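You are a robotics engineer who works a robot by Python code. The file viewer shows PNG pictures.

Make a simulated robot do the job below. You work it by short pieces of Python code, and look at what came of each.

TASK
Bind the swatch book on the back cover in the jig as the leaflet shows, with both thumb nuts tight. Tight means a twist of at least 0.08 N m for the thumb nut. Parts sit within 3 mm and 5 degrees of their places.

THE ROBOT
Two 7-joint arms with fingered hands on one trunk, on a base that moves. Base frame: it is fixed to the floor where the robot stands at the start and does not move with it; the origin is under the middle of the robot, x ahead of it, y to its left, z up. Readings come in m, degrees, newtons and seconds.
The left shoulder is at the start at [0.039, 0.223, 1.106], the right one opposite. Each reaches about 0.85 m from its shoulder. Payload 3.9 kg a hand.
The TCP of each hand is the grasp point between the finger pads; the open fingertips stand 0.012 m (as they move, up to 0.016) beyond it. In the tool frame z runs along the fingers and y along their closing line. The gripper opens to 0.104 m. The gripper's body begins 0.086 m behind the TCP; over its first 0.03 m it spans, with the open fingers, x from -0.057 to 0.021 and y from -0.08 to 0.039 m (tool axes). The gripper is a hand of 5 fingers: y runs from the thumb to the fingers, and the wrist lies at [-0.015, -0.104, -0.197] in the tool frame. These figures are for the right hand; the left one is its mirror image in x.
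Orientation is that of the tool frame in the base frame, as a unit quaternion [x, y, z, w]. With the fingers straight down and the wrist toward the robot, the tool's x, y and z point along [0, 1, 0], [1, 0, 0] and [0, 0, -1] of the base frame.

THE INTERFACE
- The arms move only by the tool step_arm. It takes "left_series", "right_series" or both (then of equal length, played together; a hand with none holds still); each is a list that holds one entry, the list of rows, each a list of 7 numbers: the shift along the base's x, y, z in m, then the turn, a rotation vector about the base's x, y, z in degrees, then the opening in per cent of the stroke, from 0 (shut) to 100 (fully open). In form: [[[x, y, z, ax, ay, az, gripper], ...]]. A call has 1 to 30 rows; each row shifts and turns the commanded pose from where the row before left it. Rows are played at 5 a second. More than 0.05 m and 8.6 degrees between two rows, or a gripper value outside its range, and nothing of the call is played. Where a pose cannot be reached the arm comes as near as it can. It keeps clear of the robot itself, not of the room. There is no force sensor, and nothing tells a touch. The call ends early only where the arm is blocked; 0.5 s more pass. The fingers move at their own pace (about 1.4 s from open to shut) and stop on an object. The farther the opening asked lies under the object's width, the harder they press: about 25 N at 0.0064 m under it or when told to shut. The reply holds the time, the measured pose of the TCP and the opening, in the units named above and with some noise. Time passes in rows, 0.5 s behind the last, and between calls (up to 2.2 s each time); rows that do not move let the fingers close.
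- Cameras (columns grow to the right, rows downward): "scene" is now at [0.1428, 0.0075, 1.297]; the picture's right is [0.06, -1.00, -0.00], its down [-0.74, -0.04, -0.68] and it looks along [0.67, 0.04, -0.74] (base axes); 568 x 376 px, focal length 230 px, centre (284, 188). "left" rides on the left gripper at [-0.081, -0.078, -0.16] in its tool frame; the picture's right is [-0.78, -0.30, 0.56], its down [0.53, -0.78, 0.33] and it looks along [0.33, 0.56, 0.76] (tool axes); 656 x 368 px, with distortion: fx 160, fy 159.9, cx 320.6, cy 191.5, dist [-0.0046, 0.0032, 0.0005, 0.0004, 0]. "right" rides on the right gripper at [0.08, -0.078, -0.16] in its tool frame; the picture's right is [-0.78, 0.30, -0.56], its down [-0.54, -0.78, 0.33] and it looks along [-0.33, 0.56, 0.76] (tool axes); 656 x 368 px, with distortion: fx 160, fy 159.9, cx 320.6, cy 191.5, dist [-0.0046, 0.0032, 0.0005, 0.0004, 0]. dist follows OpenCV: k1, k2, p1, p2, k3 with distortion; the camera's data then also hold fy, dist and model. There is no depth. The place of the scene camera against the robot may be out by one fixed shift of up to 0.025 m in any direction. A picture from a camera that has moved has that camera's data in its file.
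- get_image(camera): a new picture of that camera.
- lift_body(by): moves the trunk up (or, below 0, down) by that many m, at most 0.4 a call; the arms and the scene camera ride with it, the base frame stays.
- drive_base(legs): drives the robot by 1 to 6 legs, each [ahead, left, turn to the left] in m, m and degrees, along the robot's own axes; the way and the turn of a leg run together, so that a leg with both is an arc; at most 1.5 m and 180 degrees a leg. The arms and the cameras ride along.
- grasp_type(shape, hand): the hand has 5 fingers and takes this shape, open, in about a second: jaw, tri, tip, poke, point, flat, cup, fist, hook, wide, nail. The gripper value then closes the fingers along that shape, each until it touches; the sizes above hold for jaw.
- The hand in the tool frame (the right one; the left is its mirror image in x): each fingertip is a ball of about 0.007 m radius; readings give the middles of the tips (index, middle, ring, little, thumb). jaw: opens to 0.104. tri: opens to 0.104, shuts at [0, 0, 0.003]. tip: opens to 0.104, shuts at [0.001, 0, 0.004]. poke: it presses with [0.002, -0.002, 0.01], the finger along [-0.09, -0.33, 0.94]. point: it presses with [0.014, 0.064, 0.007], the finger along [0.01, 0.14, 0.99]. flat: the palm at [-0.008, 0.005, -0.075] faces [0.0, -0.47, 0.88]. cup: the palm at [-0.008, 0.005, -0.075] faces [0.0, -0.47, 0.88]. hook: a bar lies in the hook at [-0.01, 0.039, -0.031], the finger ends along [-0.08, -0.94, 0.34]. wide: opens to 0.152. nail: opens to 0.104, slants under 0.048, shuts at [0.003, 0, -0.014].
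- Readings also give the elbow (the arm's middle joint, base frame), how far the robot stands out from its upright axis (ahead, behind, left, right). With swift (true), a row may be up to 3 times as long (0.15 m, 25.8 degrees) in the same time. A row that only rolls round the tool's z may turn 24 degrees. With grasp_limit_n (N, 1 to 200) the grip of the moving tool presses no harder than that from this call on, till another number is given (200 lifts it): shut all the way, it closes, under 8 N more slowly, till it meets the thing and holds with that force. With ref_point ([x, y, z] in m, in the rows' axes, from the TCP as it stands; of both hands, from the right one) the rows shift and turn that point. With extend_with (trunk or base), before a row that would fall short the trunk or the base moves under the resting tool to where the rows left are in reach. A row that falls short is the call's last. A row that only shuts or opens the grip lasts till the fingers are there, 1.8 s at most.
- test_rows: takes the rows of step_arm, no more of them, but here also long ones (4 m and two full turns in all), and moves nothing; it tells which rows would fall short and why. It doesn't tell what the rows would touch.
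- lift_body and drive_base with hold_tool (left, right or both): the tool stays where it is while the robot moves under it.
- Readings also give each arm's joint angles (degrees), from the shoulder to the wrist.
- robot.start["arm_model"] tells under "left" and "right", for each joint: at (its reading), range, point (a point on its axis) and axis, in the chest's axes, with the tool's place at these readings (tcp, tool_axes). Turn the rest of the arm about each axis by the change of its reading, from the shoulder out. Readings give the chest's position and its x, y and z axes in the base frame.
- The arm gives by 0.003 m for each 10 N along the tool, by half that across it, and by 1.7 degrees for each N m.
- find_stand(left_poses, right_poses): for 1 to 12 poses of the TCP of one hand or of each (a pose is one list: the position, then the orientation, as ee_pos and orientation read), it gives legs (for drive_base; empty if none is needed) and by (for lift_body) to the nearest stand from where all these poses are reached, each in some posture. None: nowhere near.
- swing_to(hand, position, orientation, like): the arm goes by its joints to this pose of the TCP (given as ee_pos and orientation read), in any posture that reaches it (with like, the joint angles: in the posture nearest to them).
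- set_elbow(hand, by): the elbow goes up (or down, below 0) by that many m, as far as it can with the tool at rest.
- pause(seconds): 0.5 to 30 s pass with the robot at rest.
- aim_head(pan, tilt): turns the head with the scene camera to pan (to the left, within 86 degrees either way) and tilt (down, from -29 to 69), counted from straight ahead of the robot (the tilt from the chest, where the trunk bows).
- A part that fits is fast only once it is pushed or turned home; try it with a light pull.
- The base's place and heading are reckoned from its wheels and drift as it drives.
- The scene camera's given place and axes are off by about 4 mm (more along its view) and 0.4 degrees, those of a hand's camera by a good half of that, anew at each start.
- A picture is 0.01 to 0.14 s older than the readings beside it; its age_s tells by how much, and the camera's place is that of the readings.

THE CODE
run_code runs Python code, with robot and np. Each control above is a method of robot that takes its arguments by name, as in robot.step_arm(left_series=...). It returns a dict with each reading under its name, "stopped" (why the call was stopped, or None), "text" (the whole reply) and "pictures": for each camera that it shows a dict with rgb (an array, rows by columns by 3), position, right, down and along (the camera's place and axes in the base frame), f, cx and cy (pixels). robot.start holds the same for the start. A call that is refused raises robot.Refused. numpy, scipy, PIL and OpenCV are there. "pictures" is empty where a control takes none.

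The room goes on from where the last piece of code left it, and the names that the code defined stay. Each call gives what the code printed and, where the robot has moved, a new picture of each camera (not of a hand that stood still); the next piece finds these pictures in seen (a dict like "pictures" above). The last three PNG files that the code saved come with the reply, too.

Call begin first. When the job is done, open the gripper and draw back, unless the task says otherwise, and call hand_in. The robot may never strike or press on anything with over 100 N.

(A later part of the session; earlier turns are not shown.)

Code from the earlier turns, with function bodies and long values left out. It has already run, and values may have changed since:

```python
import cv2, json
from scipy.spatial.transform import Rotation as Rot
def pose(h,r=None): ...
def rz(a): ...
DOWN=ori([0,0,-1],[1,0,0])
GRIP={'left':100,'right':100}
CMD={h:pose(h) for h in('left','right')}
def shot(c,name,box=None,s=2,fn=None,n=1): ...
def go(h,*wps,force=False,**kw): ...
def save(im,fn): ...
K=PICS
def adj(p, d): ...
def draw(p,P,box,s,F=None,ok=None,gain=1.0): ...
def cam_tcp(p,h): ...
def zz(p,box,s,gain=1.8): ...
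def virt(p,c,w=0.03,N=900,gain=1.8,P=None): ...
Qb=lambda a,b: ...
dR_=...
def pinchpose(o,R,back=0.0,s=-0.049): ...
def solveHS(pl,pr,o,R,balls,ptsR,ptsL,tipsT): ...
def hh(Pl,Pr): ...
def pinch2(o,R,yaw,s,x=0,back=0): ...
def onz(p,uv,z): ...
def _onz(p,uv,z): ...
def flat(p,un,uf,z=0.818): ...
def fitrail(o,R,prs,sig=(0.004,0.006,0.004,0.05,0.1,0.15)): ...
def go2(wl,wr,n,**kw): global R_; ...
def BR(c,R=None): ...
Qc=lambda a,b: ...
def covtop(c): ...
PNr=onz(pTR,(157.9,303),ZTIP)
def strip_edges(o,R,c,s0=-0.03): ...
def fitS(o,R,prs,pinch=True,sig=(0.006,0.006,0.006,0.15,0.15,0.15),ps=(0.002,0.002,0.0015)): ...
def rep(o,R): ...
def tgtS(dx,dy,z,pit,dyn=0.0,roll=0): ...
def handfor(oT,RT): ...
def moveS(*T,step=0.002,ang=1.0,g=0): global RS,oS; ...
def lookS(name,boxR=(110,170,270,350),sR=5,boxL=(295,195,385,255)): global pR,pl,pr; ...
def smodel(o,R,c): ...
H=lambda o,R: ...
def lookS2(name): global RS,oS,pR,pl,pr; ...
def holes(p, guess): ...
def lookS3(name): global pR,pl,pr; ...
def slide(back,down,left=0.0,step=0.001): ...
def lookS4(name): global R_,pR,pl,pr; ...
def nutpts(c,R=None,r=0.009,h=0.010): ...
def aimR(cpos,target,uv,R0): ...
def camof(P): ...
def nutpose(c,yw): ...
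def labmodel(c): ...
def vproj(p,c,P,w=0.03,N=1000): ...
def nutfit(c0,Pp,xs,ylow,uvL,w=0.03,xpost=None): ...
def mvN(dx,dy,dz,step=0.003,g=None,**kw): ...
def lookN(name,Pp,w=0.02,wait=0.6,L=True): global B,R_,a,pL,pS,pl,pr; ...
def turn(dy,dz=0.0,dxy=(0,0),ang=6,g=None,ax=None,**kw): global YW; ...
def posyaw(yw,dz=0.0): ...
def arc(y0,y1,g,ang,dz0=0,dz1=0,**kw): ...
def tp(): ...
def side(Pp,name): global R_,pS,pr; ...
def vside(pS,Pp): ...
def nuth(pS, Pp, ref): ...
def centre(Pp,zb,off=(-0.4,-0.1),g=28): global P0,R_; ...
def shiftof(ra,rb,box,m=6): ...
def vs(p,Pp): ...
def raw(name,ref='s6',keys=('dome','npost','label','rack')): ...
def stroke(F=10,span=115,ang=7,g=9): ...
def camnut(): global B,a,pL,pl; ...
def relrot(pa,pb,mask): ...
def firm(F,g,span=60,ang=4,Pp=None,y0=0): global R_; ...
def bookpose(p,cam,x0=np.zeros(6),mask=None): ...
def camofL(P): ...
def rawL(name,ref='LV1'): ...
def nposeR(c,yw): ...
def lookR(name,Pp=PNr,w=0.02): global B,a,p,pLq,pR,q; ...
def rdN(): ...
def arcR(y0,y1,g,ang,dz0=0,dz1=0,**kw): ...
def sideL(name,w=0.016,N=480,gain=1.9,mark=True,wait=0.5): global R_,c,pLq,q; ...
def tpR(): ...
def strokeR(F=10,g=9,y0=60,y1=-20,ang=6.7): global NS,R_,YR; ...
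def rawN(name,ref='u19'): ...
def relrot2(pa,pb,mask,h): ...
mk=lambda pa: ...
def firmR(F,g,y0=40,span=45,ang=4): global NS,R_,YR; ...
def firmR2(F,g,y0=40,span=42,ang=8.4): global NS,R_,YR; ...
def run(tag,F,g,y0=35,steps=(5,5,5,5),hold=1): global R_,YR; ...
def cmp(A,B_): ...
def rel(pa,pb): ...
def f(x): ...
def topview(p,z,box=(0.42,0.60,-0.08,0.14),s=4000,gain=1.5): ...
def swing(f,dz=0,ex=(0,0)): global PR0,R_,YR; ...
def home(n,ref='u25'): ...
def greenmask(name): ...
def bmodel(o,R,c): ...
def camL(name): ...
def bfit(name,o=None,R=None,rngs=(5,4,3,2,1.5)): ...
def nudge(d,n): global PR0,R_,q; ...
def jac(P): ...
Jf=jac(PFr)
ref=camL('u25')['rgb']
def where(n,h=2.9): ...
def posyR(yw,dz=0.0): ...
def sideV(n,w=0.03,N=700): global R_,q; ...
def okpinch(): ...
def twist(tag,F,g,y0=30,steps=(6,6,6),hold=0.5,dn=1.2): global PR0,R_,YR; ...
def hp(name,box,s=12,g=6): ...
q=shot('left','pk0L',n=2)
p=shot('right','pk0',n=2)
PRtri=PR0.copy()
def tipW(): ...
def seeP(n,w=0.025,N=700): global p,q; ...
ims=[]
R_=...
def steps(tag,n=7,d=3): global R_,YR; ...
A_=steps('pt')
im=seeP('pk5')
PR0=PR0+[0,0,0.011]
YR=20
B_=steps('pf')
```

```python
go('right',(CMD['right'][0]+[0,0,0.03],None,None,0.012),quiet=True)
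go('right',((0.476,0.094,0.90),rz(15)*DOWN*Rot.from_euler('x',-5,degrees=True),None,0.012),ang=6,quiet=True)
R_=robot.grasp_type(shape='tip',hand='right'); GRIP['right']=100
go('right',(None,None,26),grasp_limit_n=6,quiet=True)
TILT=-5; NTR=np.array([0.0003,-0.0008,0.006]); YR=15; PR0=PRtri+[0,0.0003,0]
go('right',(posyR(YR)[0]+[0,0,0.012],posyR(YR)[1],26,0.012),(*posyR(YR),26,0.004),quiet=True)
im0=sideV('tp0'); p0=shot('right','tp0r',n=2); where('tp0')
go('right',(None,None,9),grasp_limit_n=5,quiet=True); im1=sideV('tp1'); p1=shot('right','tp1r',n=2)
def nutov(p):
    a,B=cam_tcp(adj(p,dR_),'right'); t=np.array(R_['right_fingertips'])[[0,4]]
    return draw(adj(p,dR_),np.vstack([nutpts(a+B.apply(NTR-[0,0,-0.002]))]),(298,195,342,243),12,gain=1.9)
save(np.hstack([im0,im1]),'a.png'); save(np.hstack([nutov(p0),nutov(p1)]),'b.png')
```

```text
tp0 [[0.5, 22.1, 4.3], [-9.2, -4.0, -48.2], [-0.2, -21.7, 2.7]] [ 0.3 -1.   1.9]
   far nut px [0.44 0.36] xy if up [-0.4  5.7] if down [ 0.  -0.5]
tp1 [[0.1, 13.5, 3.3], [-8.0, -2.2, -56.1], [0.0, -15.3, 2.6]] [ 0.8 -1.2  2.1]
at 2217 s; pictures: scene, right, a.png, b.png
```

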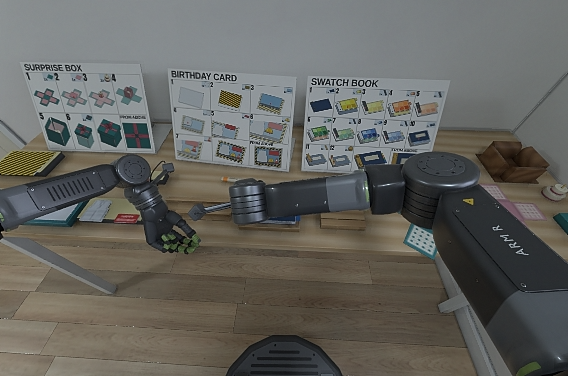

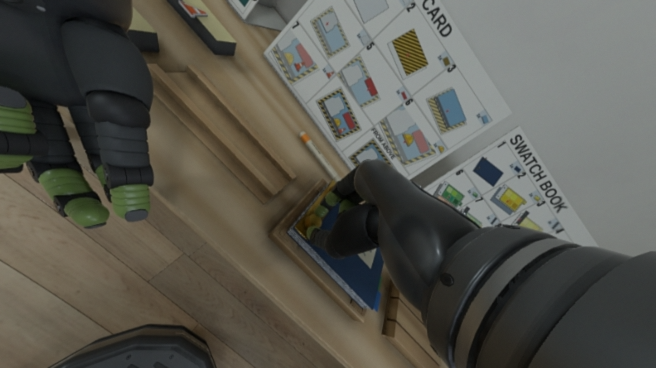

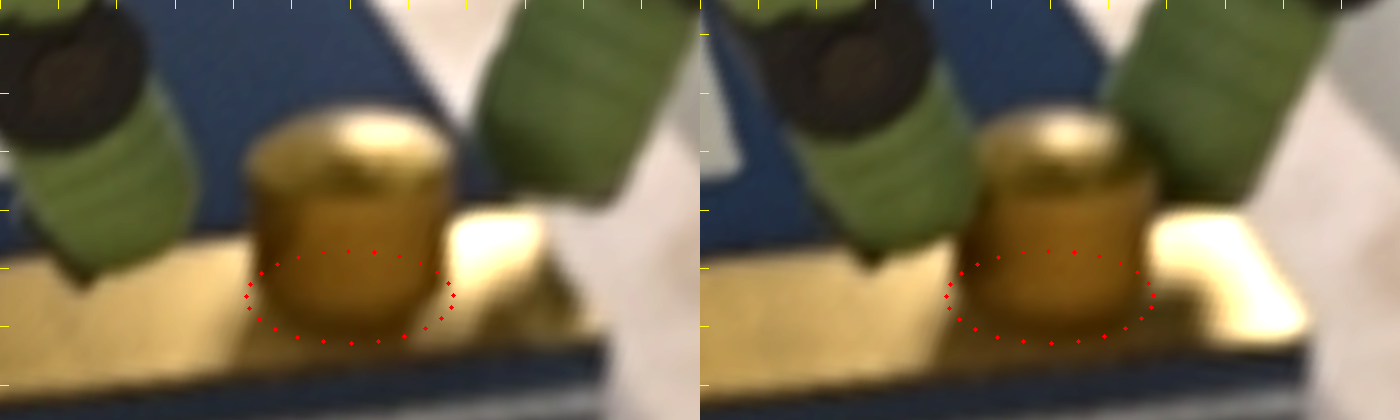

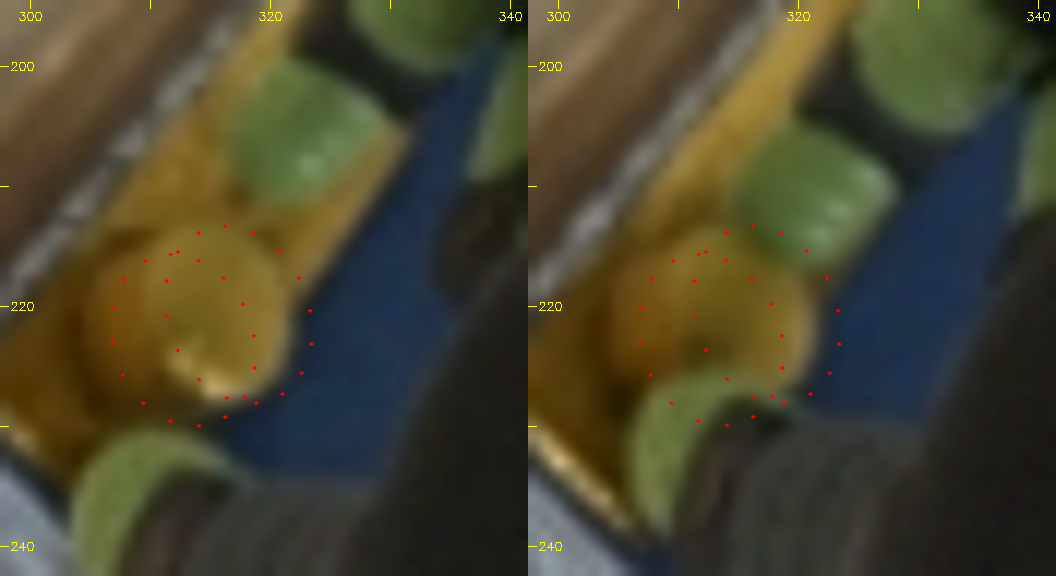

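```python
go('right',(None,None,22),quiet=True)
PR0=PR0+[-0.0008,0.0024,-0.0012]; go('right',(*posyR(YR),22,0.002),quiet=True); R_=robot.pause(seconds=0.5)
go('right',(None,None,9),grasp_limit_n=5,quiet=True); print(tpR(),((rdN()-PNr)*1000).round(1))
PR0=PR0+[0,0,-0.0012]; go('right',(*posyR(YR),9,0.002),quiet=True)
go('right',(None,None,4),grasp_limit_n=15,quiet=True); R_=robot.pause(seconds=0.5)
bt2={'thumb':(307,226,320,240),'index':(315,204,329,214)}
P=[shot('right','tq0',n=2)]; ims=[nutov(P[0])]; print(tpR(),((rdN()-PNr)*1000).round(1)); PRs=PR0.copy()
xdir=lambda:posyR(YR)[1].apply([1,0,0])
def info(x): return {k:np.round(shiftof(P[0]['rgb'],x['rgb'],b),2).tolist() for k,b in bt2.items()}
for i in range(2):
    PR0=PR0-xdir()*0.0018; go('right',(*posyR(YR),4,0.004),quiet=True); P.append(shot('right','tq%d'%(i+1),n=1)); print(R_['clock'],'step',rel(P[0],P[-1]),info(P[-1]),tpR()[::2]); ims.append(nutov(P[-1]))
    for j in range(2):
        R_=robot.pause(seconds=0.8); x=shot('right','tqh',n=1); print(R_['clock'],'   hold',rel(P[0],x),info(x))
    if tpR()[2][1]>-10.5: break
pa=shot('right','tqa',n=2); qa=shot('left','tqaL',n=2); where('tqaL')
if tpR()[2][1]<-9:
    go('right',(None,None,22),quiet=True); R_=robot.pause(seconds=0.5); pb=shot('right','tqb',n=2); print('release',rel(pa,pb),tpR()[::2])
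save(np.hstack(ims),'b.png'); save(virt(camL('tqaL'),PNr,0.03,900,1.7),'a.png')
```

```text
[[0.4, 13.2, 5.2], [-8.9, -4.3, -51.3], [-0.4, -15.2, 3.0]] [-0.1  0.8  1.2]
[[1.1, 13.8, 4.0], [-8.4, -3.6, -59.4], [-0.1, -14.0, 3.1]] [-0.8  0.7  0.8]
2222.9 step ([-1.13, 0.05, 0.43], [-0.001, 0.022, -0.057]) {'thumb': [0.05, -0.16], 'index': [0.23, -0.03]} [[1.1, 13.8, 4.0], [-0.1, -14.0, 3.1]]
2223.8    hold ([-1.51, 0.09, 1.03], [-0.004, 0.025, -0.051]) {'thumb': [0.75, -2.29], 'index': [-0.32, 0.82]}
2224.6    hold ([-1.33, 0.17, 1.3], [-0.014, 0.021, -0.11]) {'thumb': [1.13, -3.34], 'index': [-0.43, 1.27]}
2225.4 step ([-2.46, 0.27, 1.0], [-0.016, 0.109, -0.221]) {'thumb': [0.86, -3.64], 'index': [-0.98, 1.18]} [[1.4, 11.1, 3.8], [0.9, -11.4, 2.7]]
2226.3    hold ([-2.23, 0.44, 1.05], [-0.021, 0.101, -0.19]) {'thumb': [0.88, -3.86], 'index': [-0.88, 1.13]}
2227.1    hold ([-2.27, 0.5, 0.52], [-0.036, 0.083, -0.187]) {'thumb': [1.06, -4.24], 'index': [-1.0, 1.2]}
   far nut px [0.79 0.93] xy if up [-0.4  4.9] if down [ 0.  -1.3]
release ([-1.8, 0.13, 0.19], [0.025, -0.086, 0.02]) [[2.7, 15.7, 3.1], [0.8, -19.7, 2.2]]
at 2229 s; pictures: scene, right, b.png, a.png
```

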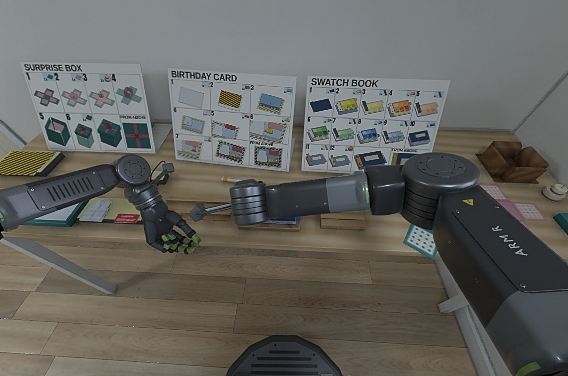

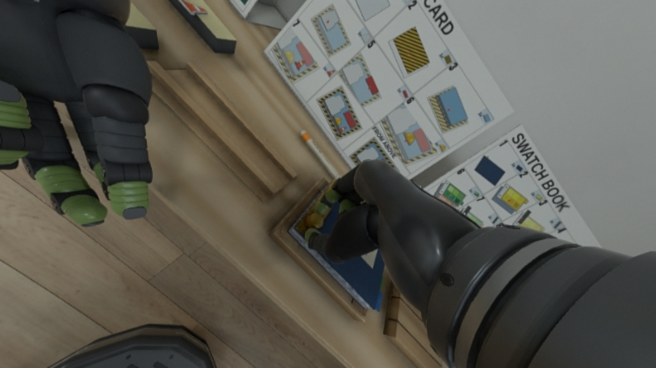

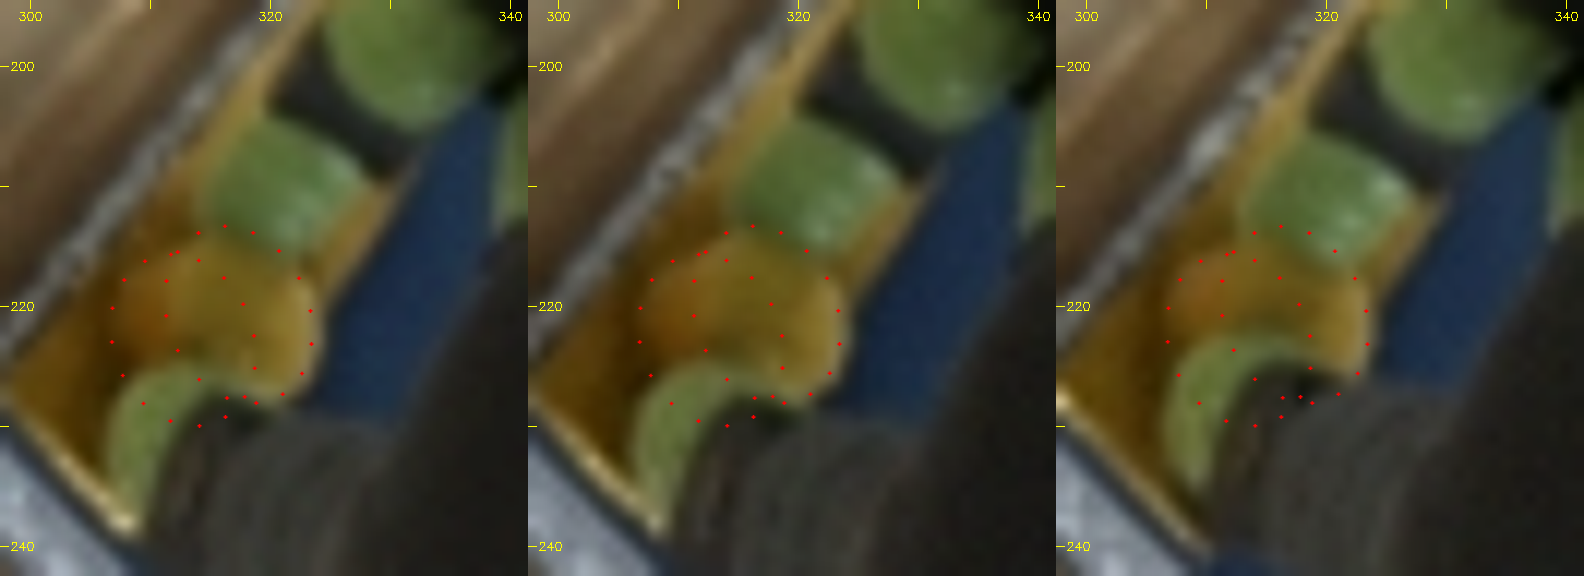

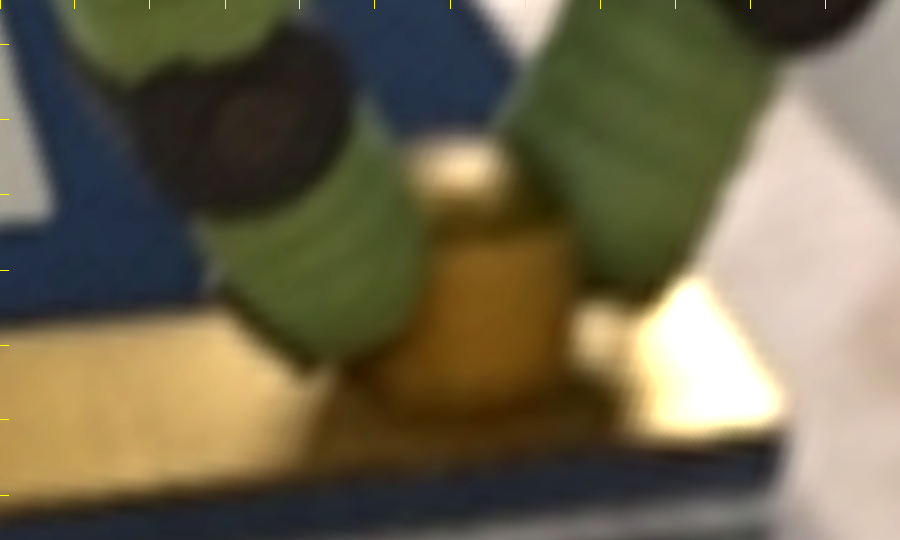

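```python
PR0=PRs+[0,-0.0004,0.0012]
def twist2(tag,F,g,y0=32,steps=(8,8,8,8),wait=1.6,dn=1.2,ff=0.0):
    global R_,YR,PR0,P
    PRk=PR0.copy(); go('right',(*posyR(YR,1.0),22,0.003),quiet=True)
    if abs(y0+6-YR)>1: arcR(YR,y0+6,22,8.4,1.0,1.0)
    arcR(y0+6,y0,22,6,1.0,0); YR=y0
    go('right',(None,None,9),grasp_limit_n=5,quiet=True); t=np.array(tpR()); print('light',t[::2].tolist(),((rdN()-PNr)*1000).round(1))
    if t[2,1]<-16.6:
        go('right',(None,None,22),quiet=True); print('thumb caught, not twisted'); return
    PR0=PR0-[0,0,dn/1000]; go('right',(*posyR(YR),9,0.002),quiet=True)
    go('right',(None,None,g),grasp_limit_n=F,quiet=True); R_=robot.pause(seconds=wait); P=[shot('right',tag+'0',n=1)]; print('closed',tpR()[::2])
    for i,s in enumerate(steps):
        t=np.array(tpR())
        if t[2,1]>-9.5 or t[0,1]<8 or abs(t[2,0])>5.5 or abs(t[0,0])>6.5: print('pinch not sound, stop'); break
        PR0=PR0-xdir()*ff/1000; arcR(YR,YR-s,g,8.4); YR-=s; P.append(shot('right',tag+str(i+1),n=1)); print(YR,tpR()[::2],info(P[-1]))
    R_=robot.pause(seconds=0.5); P.append(shot('right',tag+'h',n=2)); qa=shot('left',tag+'hL',n=1); PR0=PRk
    if tpR()[2][1]>-6 or tpR()[0][1]<4:
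        print('PAD OFF: lifting first',tpR()); go('right',(CMD['right'][0]+[0,0,0.016],None,None,0.008),grasp_limit_n=3,quiet=True); go('right',(None,None,22),quiet=True); return
    go('right',(None,None,22),quiet=True); R_=robot.pause(seconds=0.5); P.append(shot('right',tag+'o',n=3)); q=shot('left',tag+'oL',n=2); print('open',tpR()[::2])
    print('settle',rel(P[-3],P[-2]),'release',rel(P[-2],P[-1])); where(tag+'oL')
    save(np.vstack([np.hstack([nutov(P[i])[::3,::3].repeat(2,0).repeat(2,1) for i in (0,len(P)//2-1,-2,-1)]),np.hstack([virt(camL(tag+k),PNr,0.03,704,1.7)[:422] for k in('hL','oL')])]),'a.png')
twist2('y1',15,4)
```

```text
light [[0.8, 12.9, 3.8], [-0.5, -14.7, 3.3]] [-0.3  1.3  1.6]
closed [[3.1, 5.4, 3.3], [5.5, 0.0, 0.1]]
pinch not sound, stop
PAD OFF: lifting first [[2.4, 6.0, 3.1], [-7.9, -3.3, -57.7], [5.5, 0.0, 0.1]]
at 2239 s; pictures: scene, right
```

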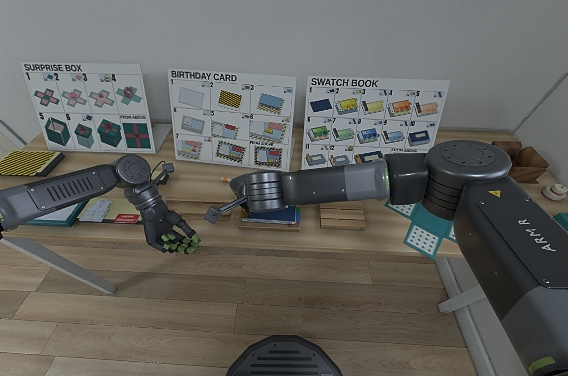

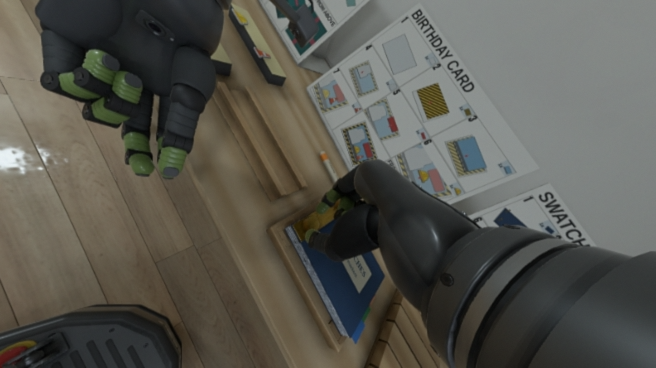

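```python
R_=robot.pause(seconds=0.5); q=shot('left','y1z',n=3); where('y1z'); bfit('y1z')
save(np.hstack([nutov(K['y10']),virt(camL('y1hL'),PNr,0.03,960,1.7)[:576]]),'a.png')
save(zz(camL('y1z'),(410,175,656,305),5,1.7),'b.png')
print(CMD['right'][0],posyR(YR)[0])
```

```text
far nut px [nan nan] xy if up [nan nan] if down [nan nan]
y1z corner shifts [[2.3, -0.5, 2.5], [2.2, -1.5, 3.2], [0.8, -1.4, 0.4], [0.8, -0.4, -0.3]] turn [ 1.02 -0.43 -0.55]
[0.4754 0.0977 0.8724] [0.4754 0.0977 0.8576]
at 2239 s; pictures: scene, a.png, b.png
```

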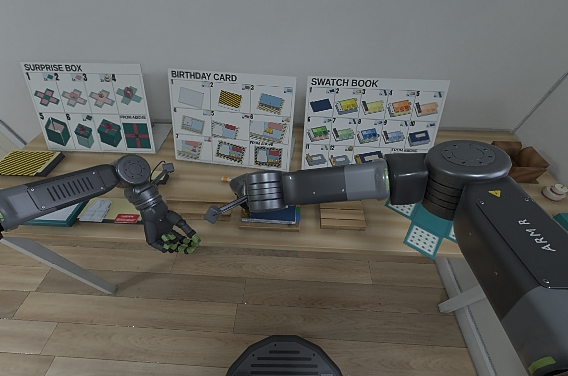

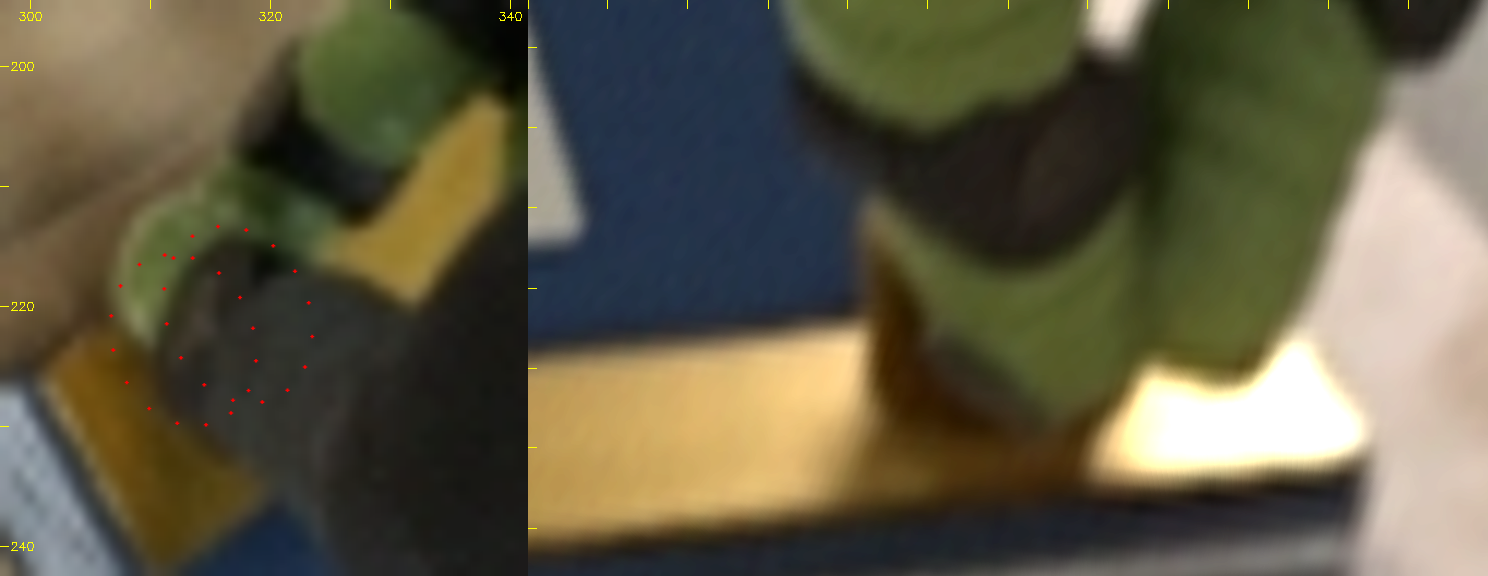

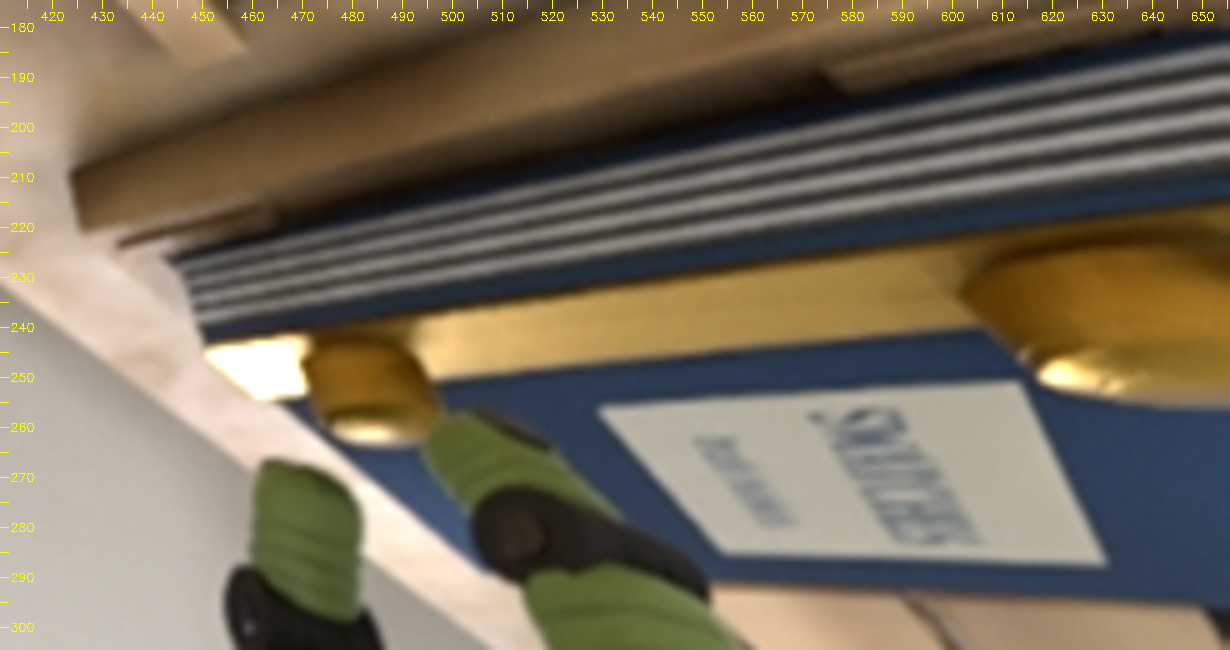

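```python
go('right',(CMD['right'][0]+[0,0,0.022],None,None,0.012),quiet=True)
R_=robot.grasp_type(shape='tri',hand='right'); GRIP['right']=100
go('right',(None,None,26),grasp_limit_n=5,quiet=True)
def where(n,h=2.9):
    a_=camL(n)['rgb']; r=cv2.matchTemplate(cv2.resize(a_[208:270,580:656],None,fx=4,fy=4,interpolation=cv2.INTER_CUBIC),cv2.resize(ref[220:252,594:636],None,fx=4,fy=4,interpolation=cv2.INTER_CUBIC),cv2.TM_CCOEFF_NORMED); y,x=np.unravel_index(r.argmax(),r.shape); f_=np.array([x/4-14,y/4-12])
    print('   far nut px',f_.round(2),'xy if up',np.linalg.solve(Jf[:,:2],f_-Jf[:,2]*h).round(1),'if down',np.linalg.solve(Jf[:,:2],f_).round(1)); return f_
where('y1z'); where('md1')
TILT=0; NTR=np.array([-0.0006,-0.0007,0.006]); YR=3
PR0=np.array([0.4775,0.0950,0.8545])
go('right',(posyR(YR)[0]+[0,0,0.025],posyR(YR)[1],26,0.012),ang=7,quiet=True); go('right',(*posyR(YR),26,0.005),quiet=True); R_=robot.pause(seconds=0.5)
go('right',(None,None,10),grasp_limit_n=4,quiet=True); print(tpR(),((rdN()-PNr)*1000).round(1))
def home(n): where(n)
ims=[nudge((0,0,0),'me0'),nudge((-1.8,-0.6,-0.5),'me1')]
save(np.vstack(ims),'a.png')
```

```text
far nut px [9.75 4.5 ] xy if up [ 1.3 -0.9] if down [ 1.8 -7.1]
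   far nut px [-2.   0.5] xy if up [-1.1  5.8] if down [-0.7 -0.4]
[[9.4, 11.8, 3.7], [-9.2, 11.6, 3.0], [-0.1, -14.7, 2.6]] [ 1.8 -2.1  3.9]
(0, 0, 0) [[9.4, 11.8, 3.7], [-8.5, 11.5, 3.0], [-0.1, -14.7, 2.6]] [ 1.9 -2.1  4. ]
   far nut px [9.75 4.75] xy if up [ 1.2 -1.2] if down [ 1.7 -7.5]
(-1.8, -0.6, -0.5) [[9.4, 11.8, 3.7], [-8.5, 11.5, 3.0], [1.3, -15.0, 3.7]] [ 1.4 -3.1  4.3]
   far nut px [6.5 4.5] xy if up [ 0.4 -0.5] if down [ 0.9 -6.7]
at 2250 s; pictures: scene, right, a.png
```

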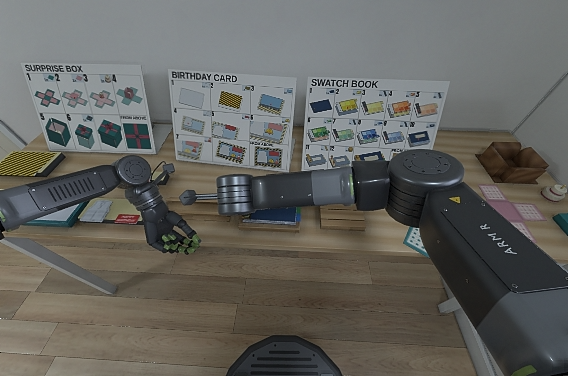

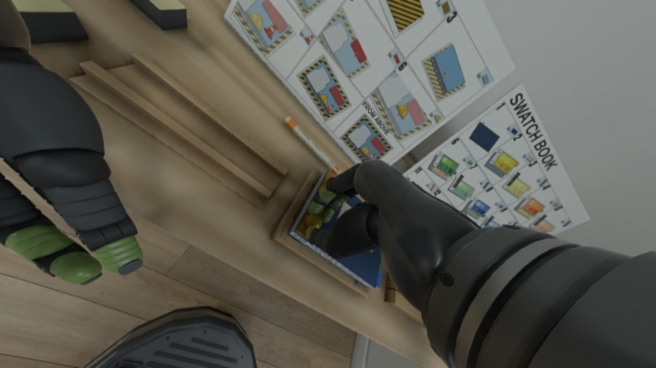

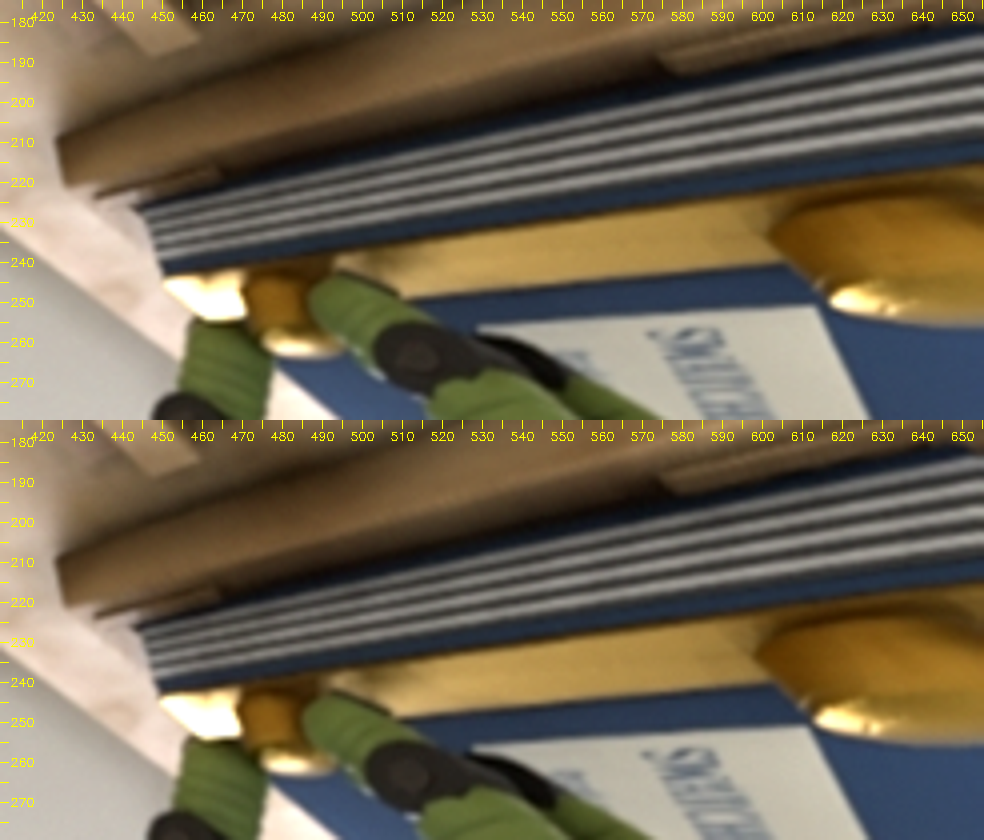

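```python
ims=[nudge((-1.4,-0.3,-1.2),'me2')]
go('right',(None,None,24),quiet=True); R_=robot.pause(seconds=0.5); q=shot('left','me3',n=3); where('me3'); ims.append(zz(camL('me3'),(410,175,656,280),4,1.8))
save(np.vstack(ims),'a.png'); print({k:list(v.keys()) for k,v in R_['pictures'].items()})
```

```text
(-1.4, -0.3, -1.2) [[9.1, 13.6, 4.2], [-8.5, 11.5, 3.0], [1.3, -15.0, 3.7]] [ 0.1 -1.8  1.5]
   far nut px [3.25 3.75] xy if up [-0.4  0.9] if down [ 0.1 -5.3]
   far nut px [3.5  3.75] xy if up [-0.3  0.9] if down [ 0.2 -5.3]
{}
at 2253 s; pictures: scene, right, a.png
```

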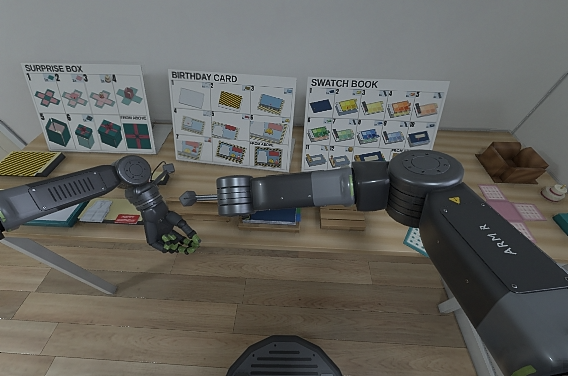

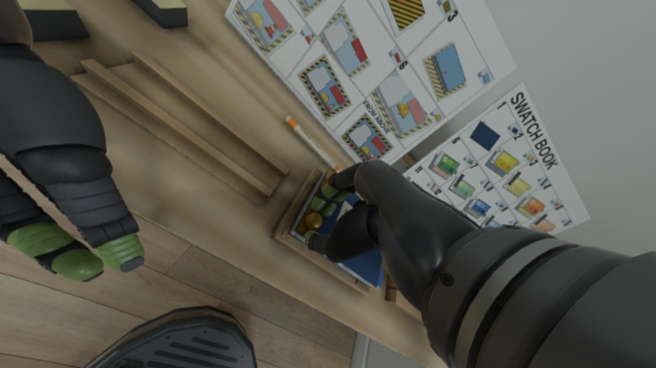

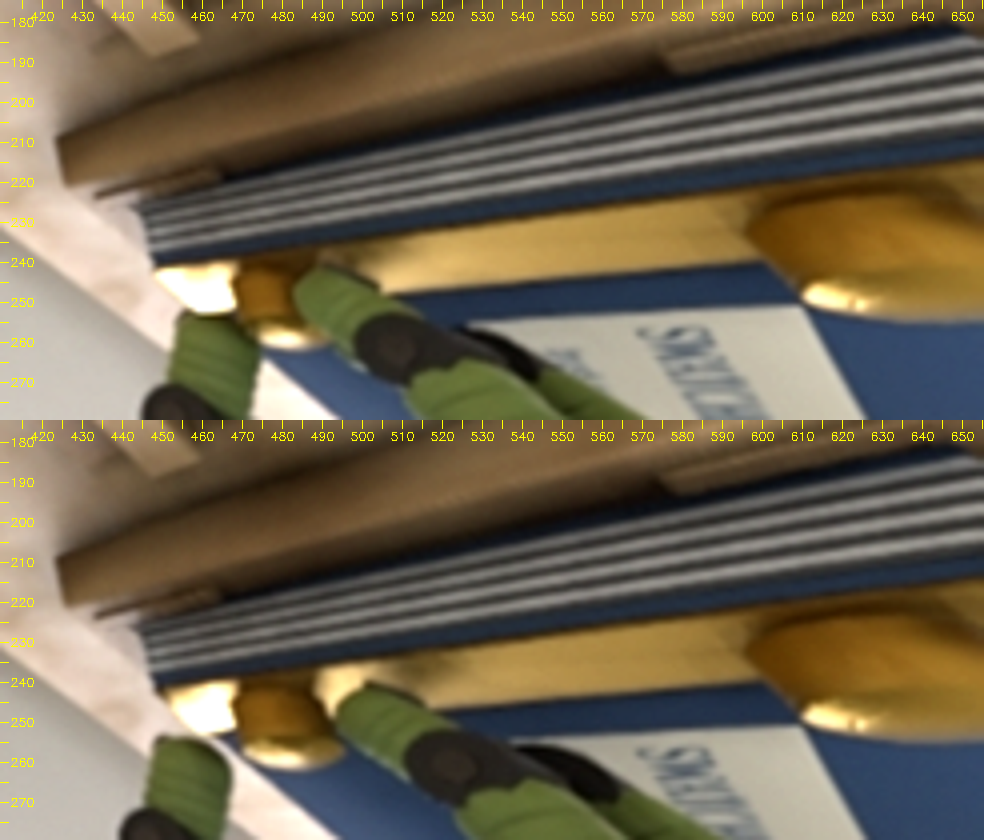

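```python
go('right',(None,None,10),grasp_limit_n=4,quiet=True)
ims=[nudge((-1.5,-0.3,-0.5),'me4')]
go('right',(None,None,24),quiet=True); R_=robot.pause(seconds=0.5); q=shot('left','me5',n=3); where('me5'); ims.append(zz(camL('me5'),(410,175,656,280),4,1.8))
save(np.vstack(ims),'a.png'); o,R=bfit('me5')
```

```text
(-1.5, -0.3, -0.5) [[7.6, 15.0, 4.4], [-8.5, 12.7, 2.8], [-0.1, -13.1, 3.5]] [-2.2 -2.1  3. ]
   far nut px [3.75 3.75] xy if up [-0.2  0.9] if down [ 0.3 -5.4]
   far nut px [3.75 3.75] xy if up [-0.2  0.9] if down [ 0.3 -5.4]
me5 corner shifts [[0.7, -2.4, 0.2], [0.6, -2.5, 1.8], [0.5, -2.5, 1.6], [0.6, -2.4, -0.1]] turn [ 0.04 -0.86 -0.04]
at 2258 s; pictures: scene, a.png
```

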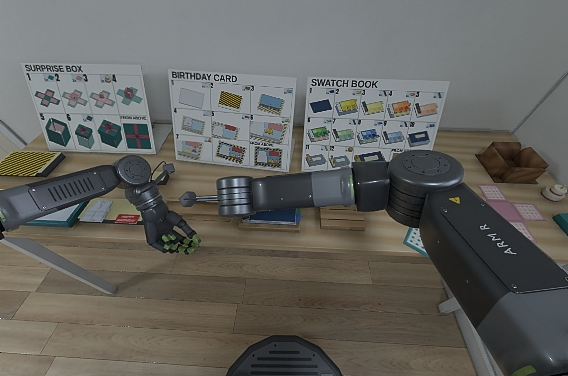

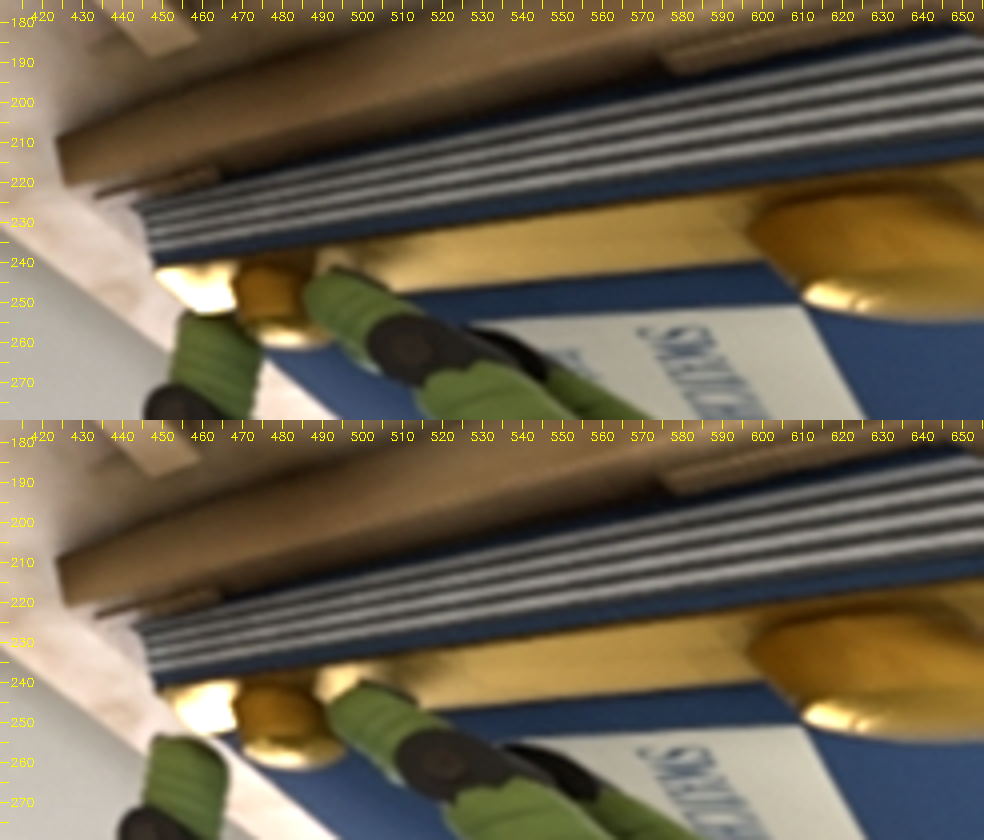

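```python
def nearnut(n): return np.round(shiftof(ref,camL(n)['rgb'],(474,250,496,264)),2)
print(nearnut('me5'),nearnut('md1'),nearnut('mb1'))
PR0=PR0+[0.0012,0.0006,-0.0012]; go('right',(*posyR(YR),24,0.002),quiet=True)
go('right',(None,None,8),grasp_limit_n=8,quiet=True); R_=robot.pause(seconds=0.5); print(tpR())
ims=[nudge((-2.0,0,0),'me6')]
go('right',(None,None,24),quiet=True); R_=robot.pause(seconds=0.5); q=shot('left','me7',n=3); where('me7'); print(nearnut('me7')); ims.append(zz(camL('me7'),(410,175,656,280),4,1.8))
save(np.vstack(ims),'a.png'); o,R=bfit('me7')
```

```text
[1.16 0.81] [0.36 0.69] [1.39 2.57]
[[8.4, 13.5, 4.2], [-8.8, 11.6, 3.0], [0.7, -12.1, 1.6]]
(-2.0, 0, 0) [[8.4, 13.5, 4.2], [-8.8, 11.6, 3.0], [0.7, -12.1, 1.6]] [-2.6 -1.9 -0.1]
   far nut px [-1.75  0.75] xy if up [-1.1  5.5] if down [-0.6 -0.8]
   far nut px [-2.5  0.5] xy if up [-1.3  5.9] if down [-0.8 -0.3]
[-0.48  0.59]
me7 corner shifts [[-0.6, -1.5, -0.1], [-0.6, -0.7, 0.0], [0.5, -0.7, 0.1], [0.5, -1.5, -0.0]] turn [-0.03 -0.06  0.43]
at 2264 s; pictures: scene, a.png
```

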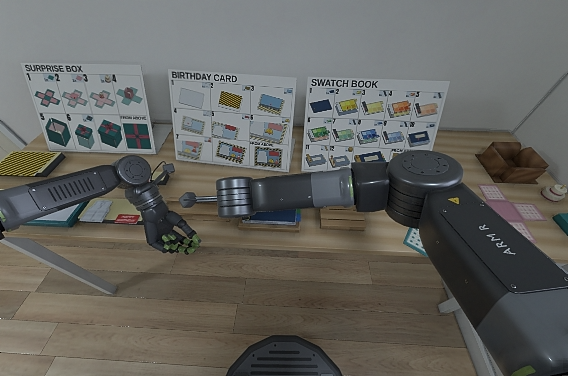

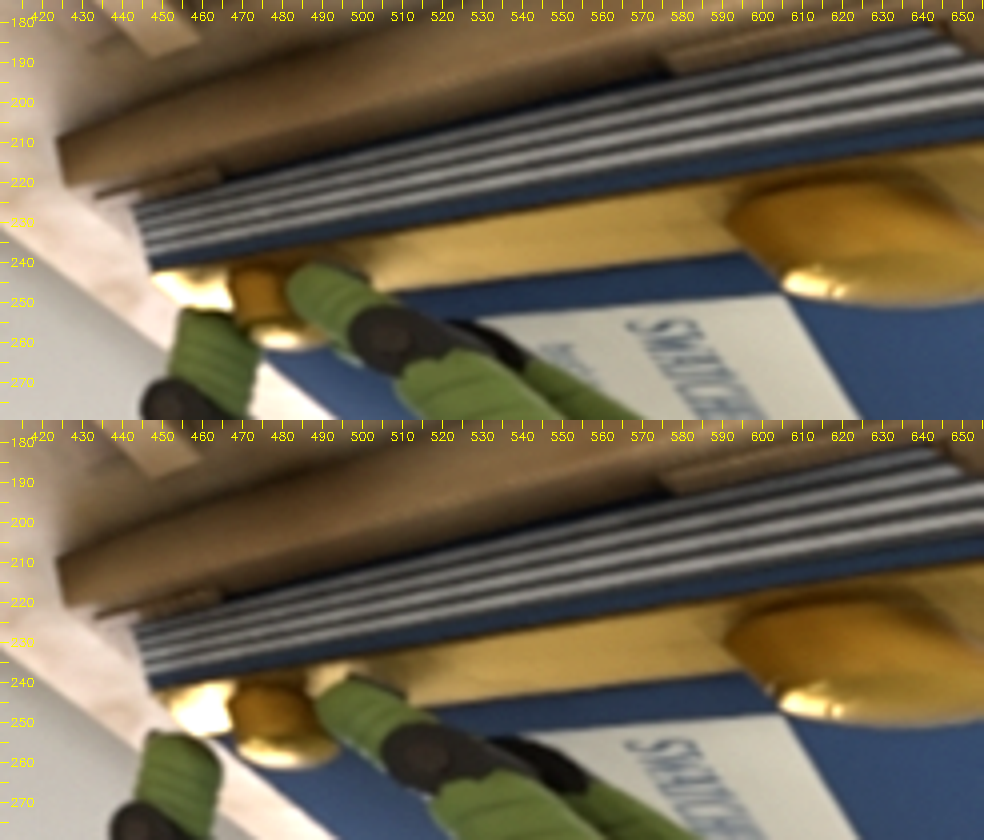

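```python
go('right',(CMD['right'][0]+[0,0,0.035],None,None,0.012),quiet=True)
go('right',((0.4755,0.094,0.89),rz(-14)*DOWN,None,0.012),ang=6,quiet=True)
R_=robot.grasp_type(shape='nail',hand='right'); GRIP['right']=100
ims=[]
go('right',(None,None,40),grasp_limit_n=5,quiet=True); print(40,tpR()[::2])
go('right',(None,None,28),quiet=True); print(28,tpR()[::2])
go('right',((0.4755,0.094,0.855),None,None,0.008),quiet=True)
for g_ in (28,17,9):
    go('right',(None,None,g_),quiet=True); R_=robot.pause(seconds=0.5); print(g_,tpR()[::2]); q=shot('left','nl',n=3); a,B=pose('right')
    ims.append(virt(camL('nl'),PNr+[0,0,0.012],0.035,700,1.8,P=a+B.apply(np.array(R_['right_fingertips'])[[0,4]])))
    if g_==17: p=shot('right','nlr',n=2)
save(np.vstack([np.hstack(ims[:2]),np.hstack([ims[2],zz(p,(290,190,360,232),10,1.9)])]),'a.png')
```

```text
40 [[2.0, 25.4, -13.3], [1.2, -29.8, -13.9]]
28 [[2.0, 22.1, -13.6], [1.5, -22.9, -15.1]]
28 [[2.5, 21.7, -13.8], [1.5, -22.9, -15.1]]
17 [[3.1, 17.4, -14.0], [3.1, -17.1, -14.9]]
9 [[3.2, 12.5, -13.8], [3.0, -12.4, -14.8]]
at 2276 s; pictures: scene, right, a.png
```

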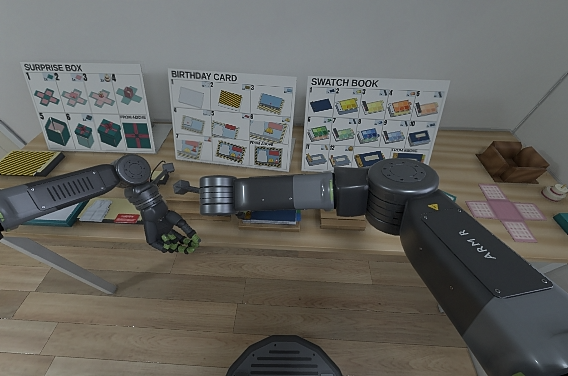

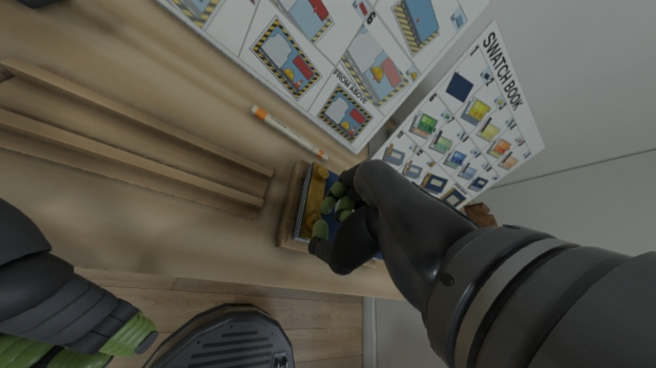

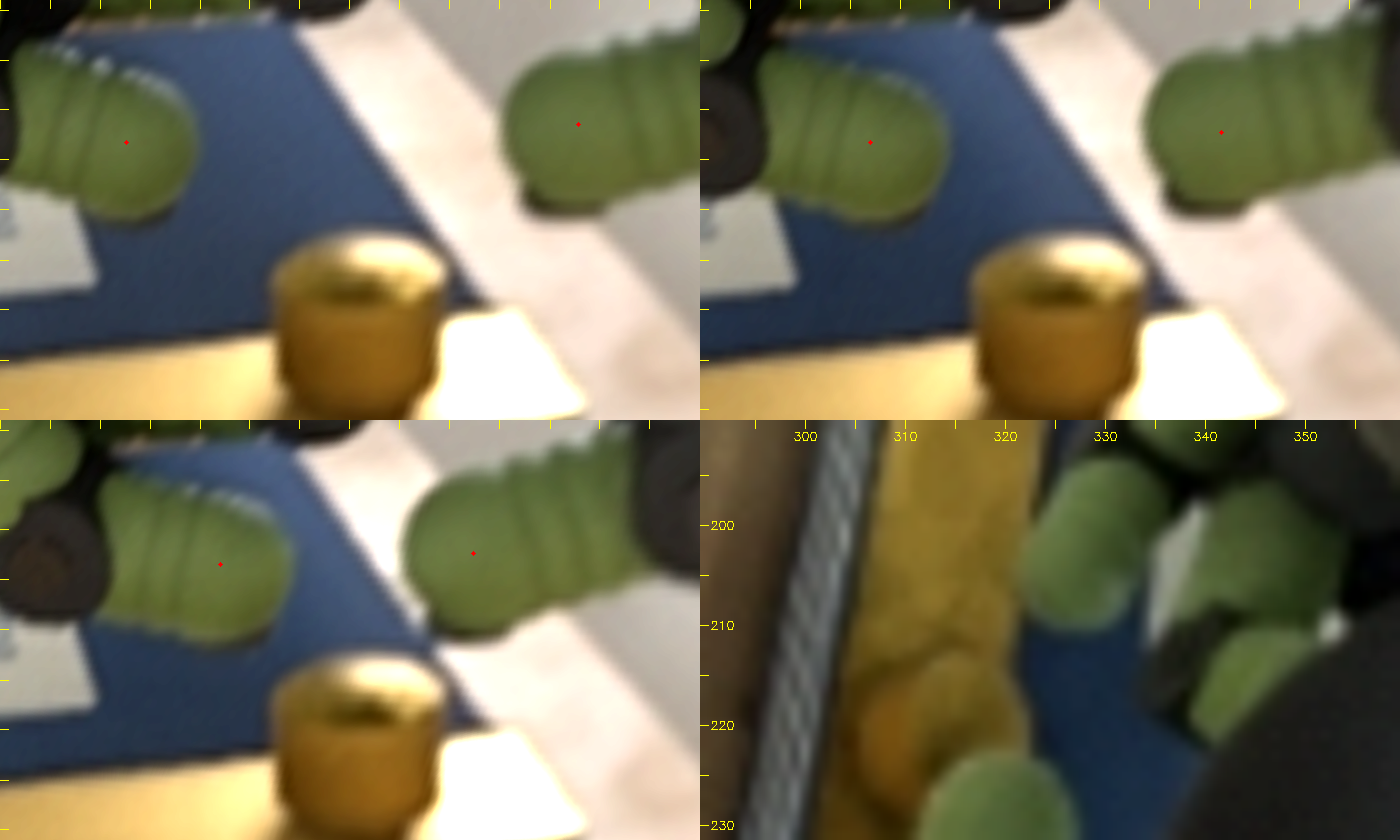

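```python
TILT=0; NTR=np.array([0.0029,0.0,-0.0143]); YR=-8
go('right',(None,None,28),quiet=True)
PR0=np.array([0.4752,0.0945,0.8537])
go('right',(*posyR(YR,8),28,0.005),(*posyR(YR),28,0.003),quiet=True); R_=robot.pause(seconds=0.5)
def nv(n):
    global q,p
    q=shot('left',n+'L',n=1); p=shot('right',n,n=1); a,B=pose('right'); print(n,R_['clock'],tpR()[::2],'axis-nut',((rdN()-[0.4748,0.0925,0.8537])*1000).round(1))
    a2,B2=cam_tcp(adj(p,dR_),'right')
    return np.hstack([virt(camL(n+'L'),PNr,0.03,700,1.8,P=a+B.apply(np.array(R_['right_fingertips'])[[0,4]])),draw(adj(p,dR_),nutpts(a2+B2.apply(NTR+[0,0,0.0037])),(300,195,342,237),10,gain=1.9)])
ims=[nv('na0')]
go('right',(None,None,9),grasp_limit_n=6,quiet=True); R_=robot.pause(seconds=0.5); ims.append(nv('na1'))
go('right',(None,None,28),quiet=True)
save(np.vstack(ims),'a.png')
```

```text
na0 2278.7 [[1.0, 21.0, -14.3], [2.5, -21.7, -14.8]] axis-nut [-0.1 -1.9 -0.4]
na1 2280.8 [[3.0, 13.1, -13.6], [2.7, -14.8, -15.0]] axis-nut [-0.  -2.1 -0.2]
at 2282 s; pictures: scene, right, a.png
```

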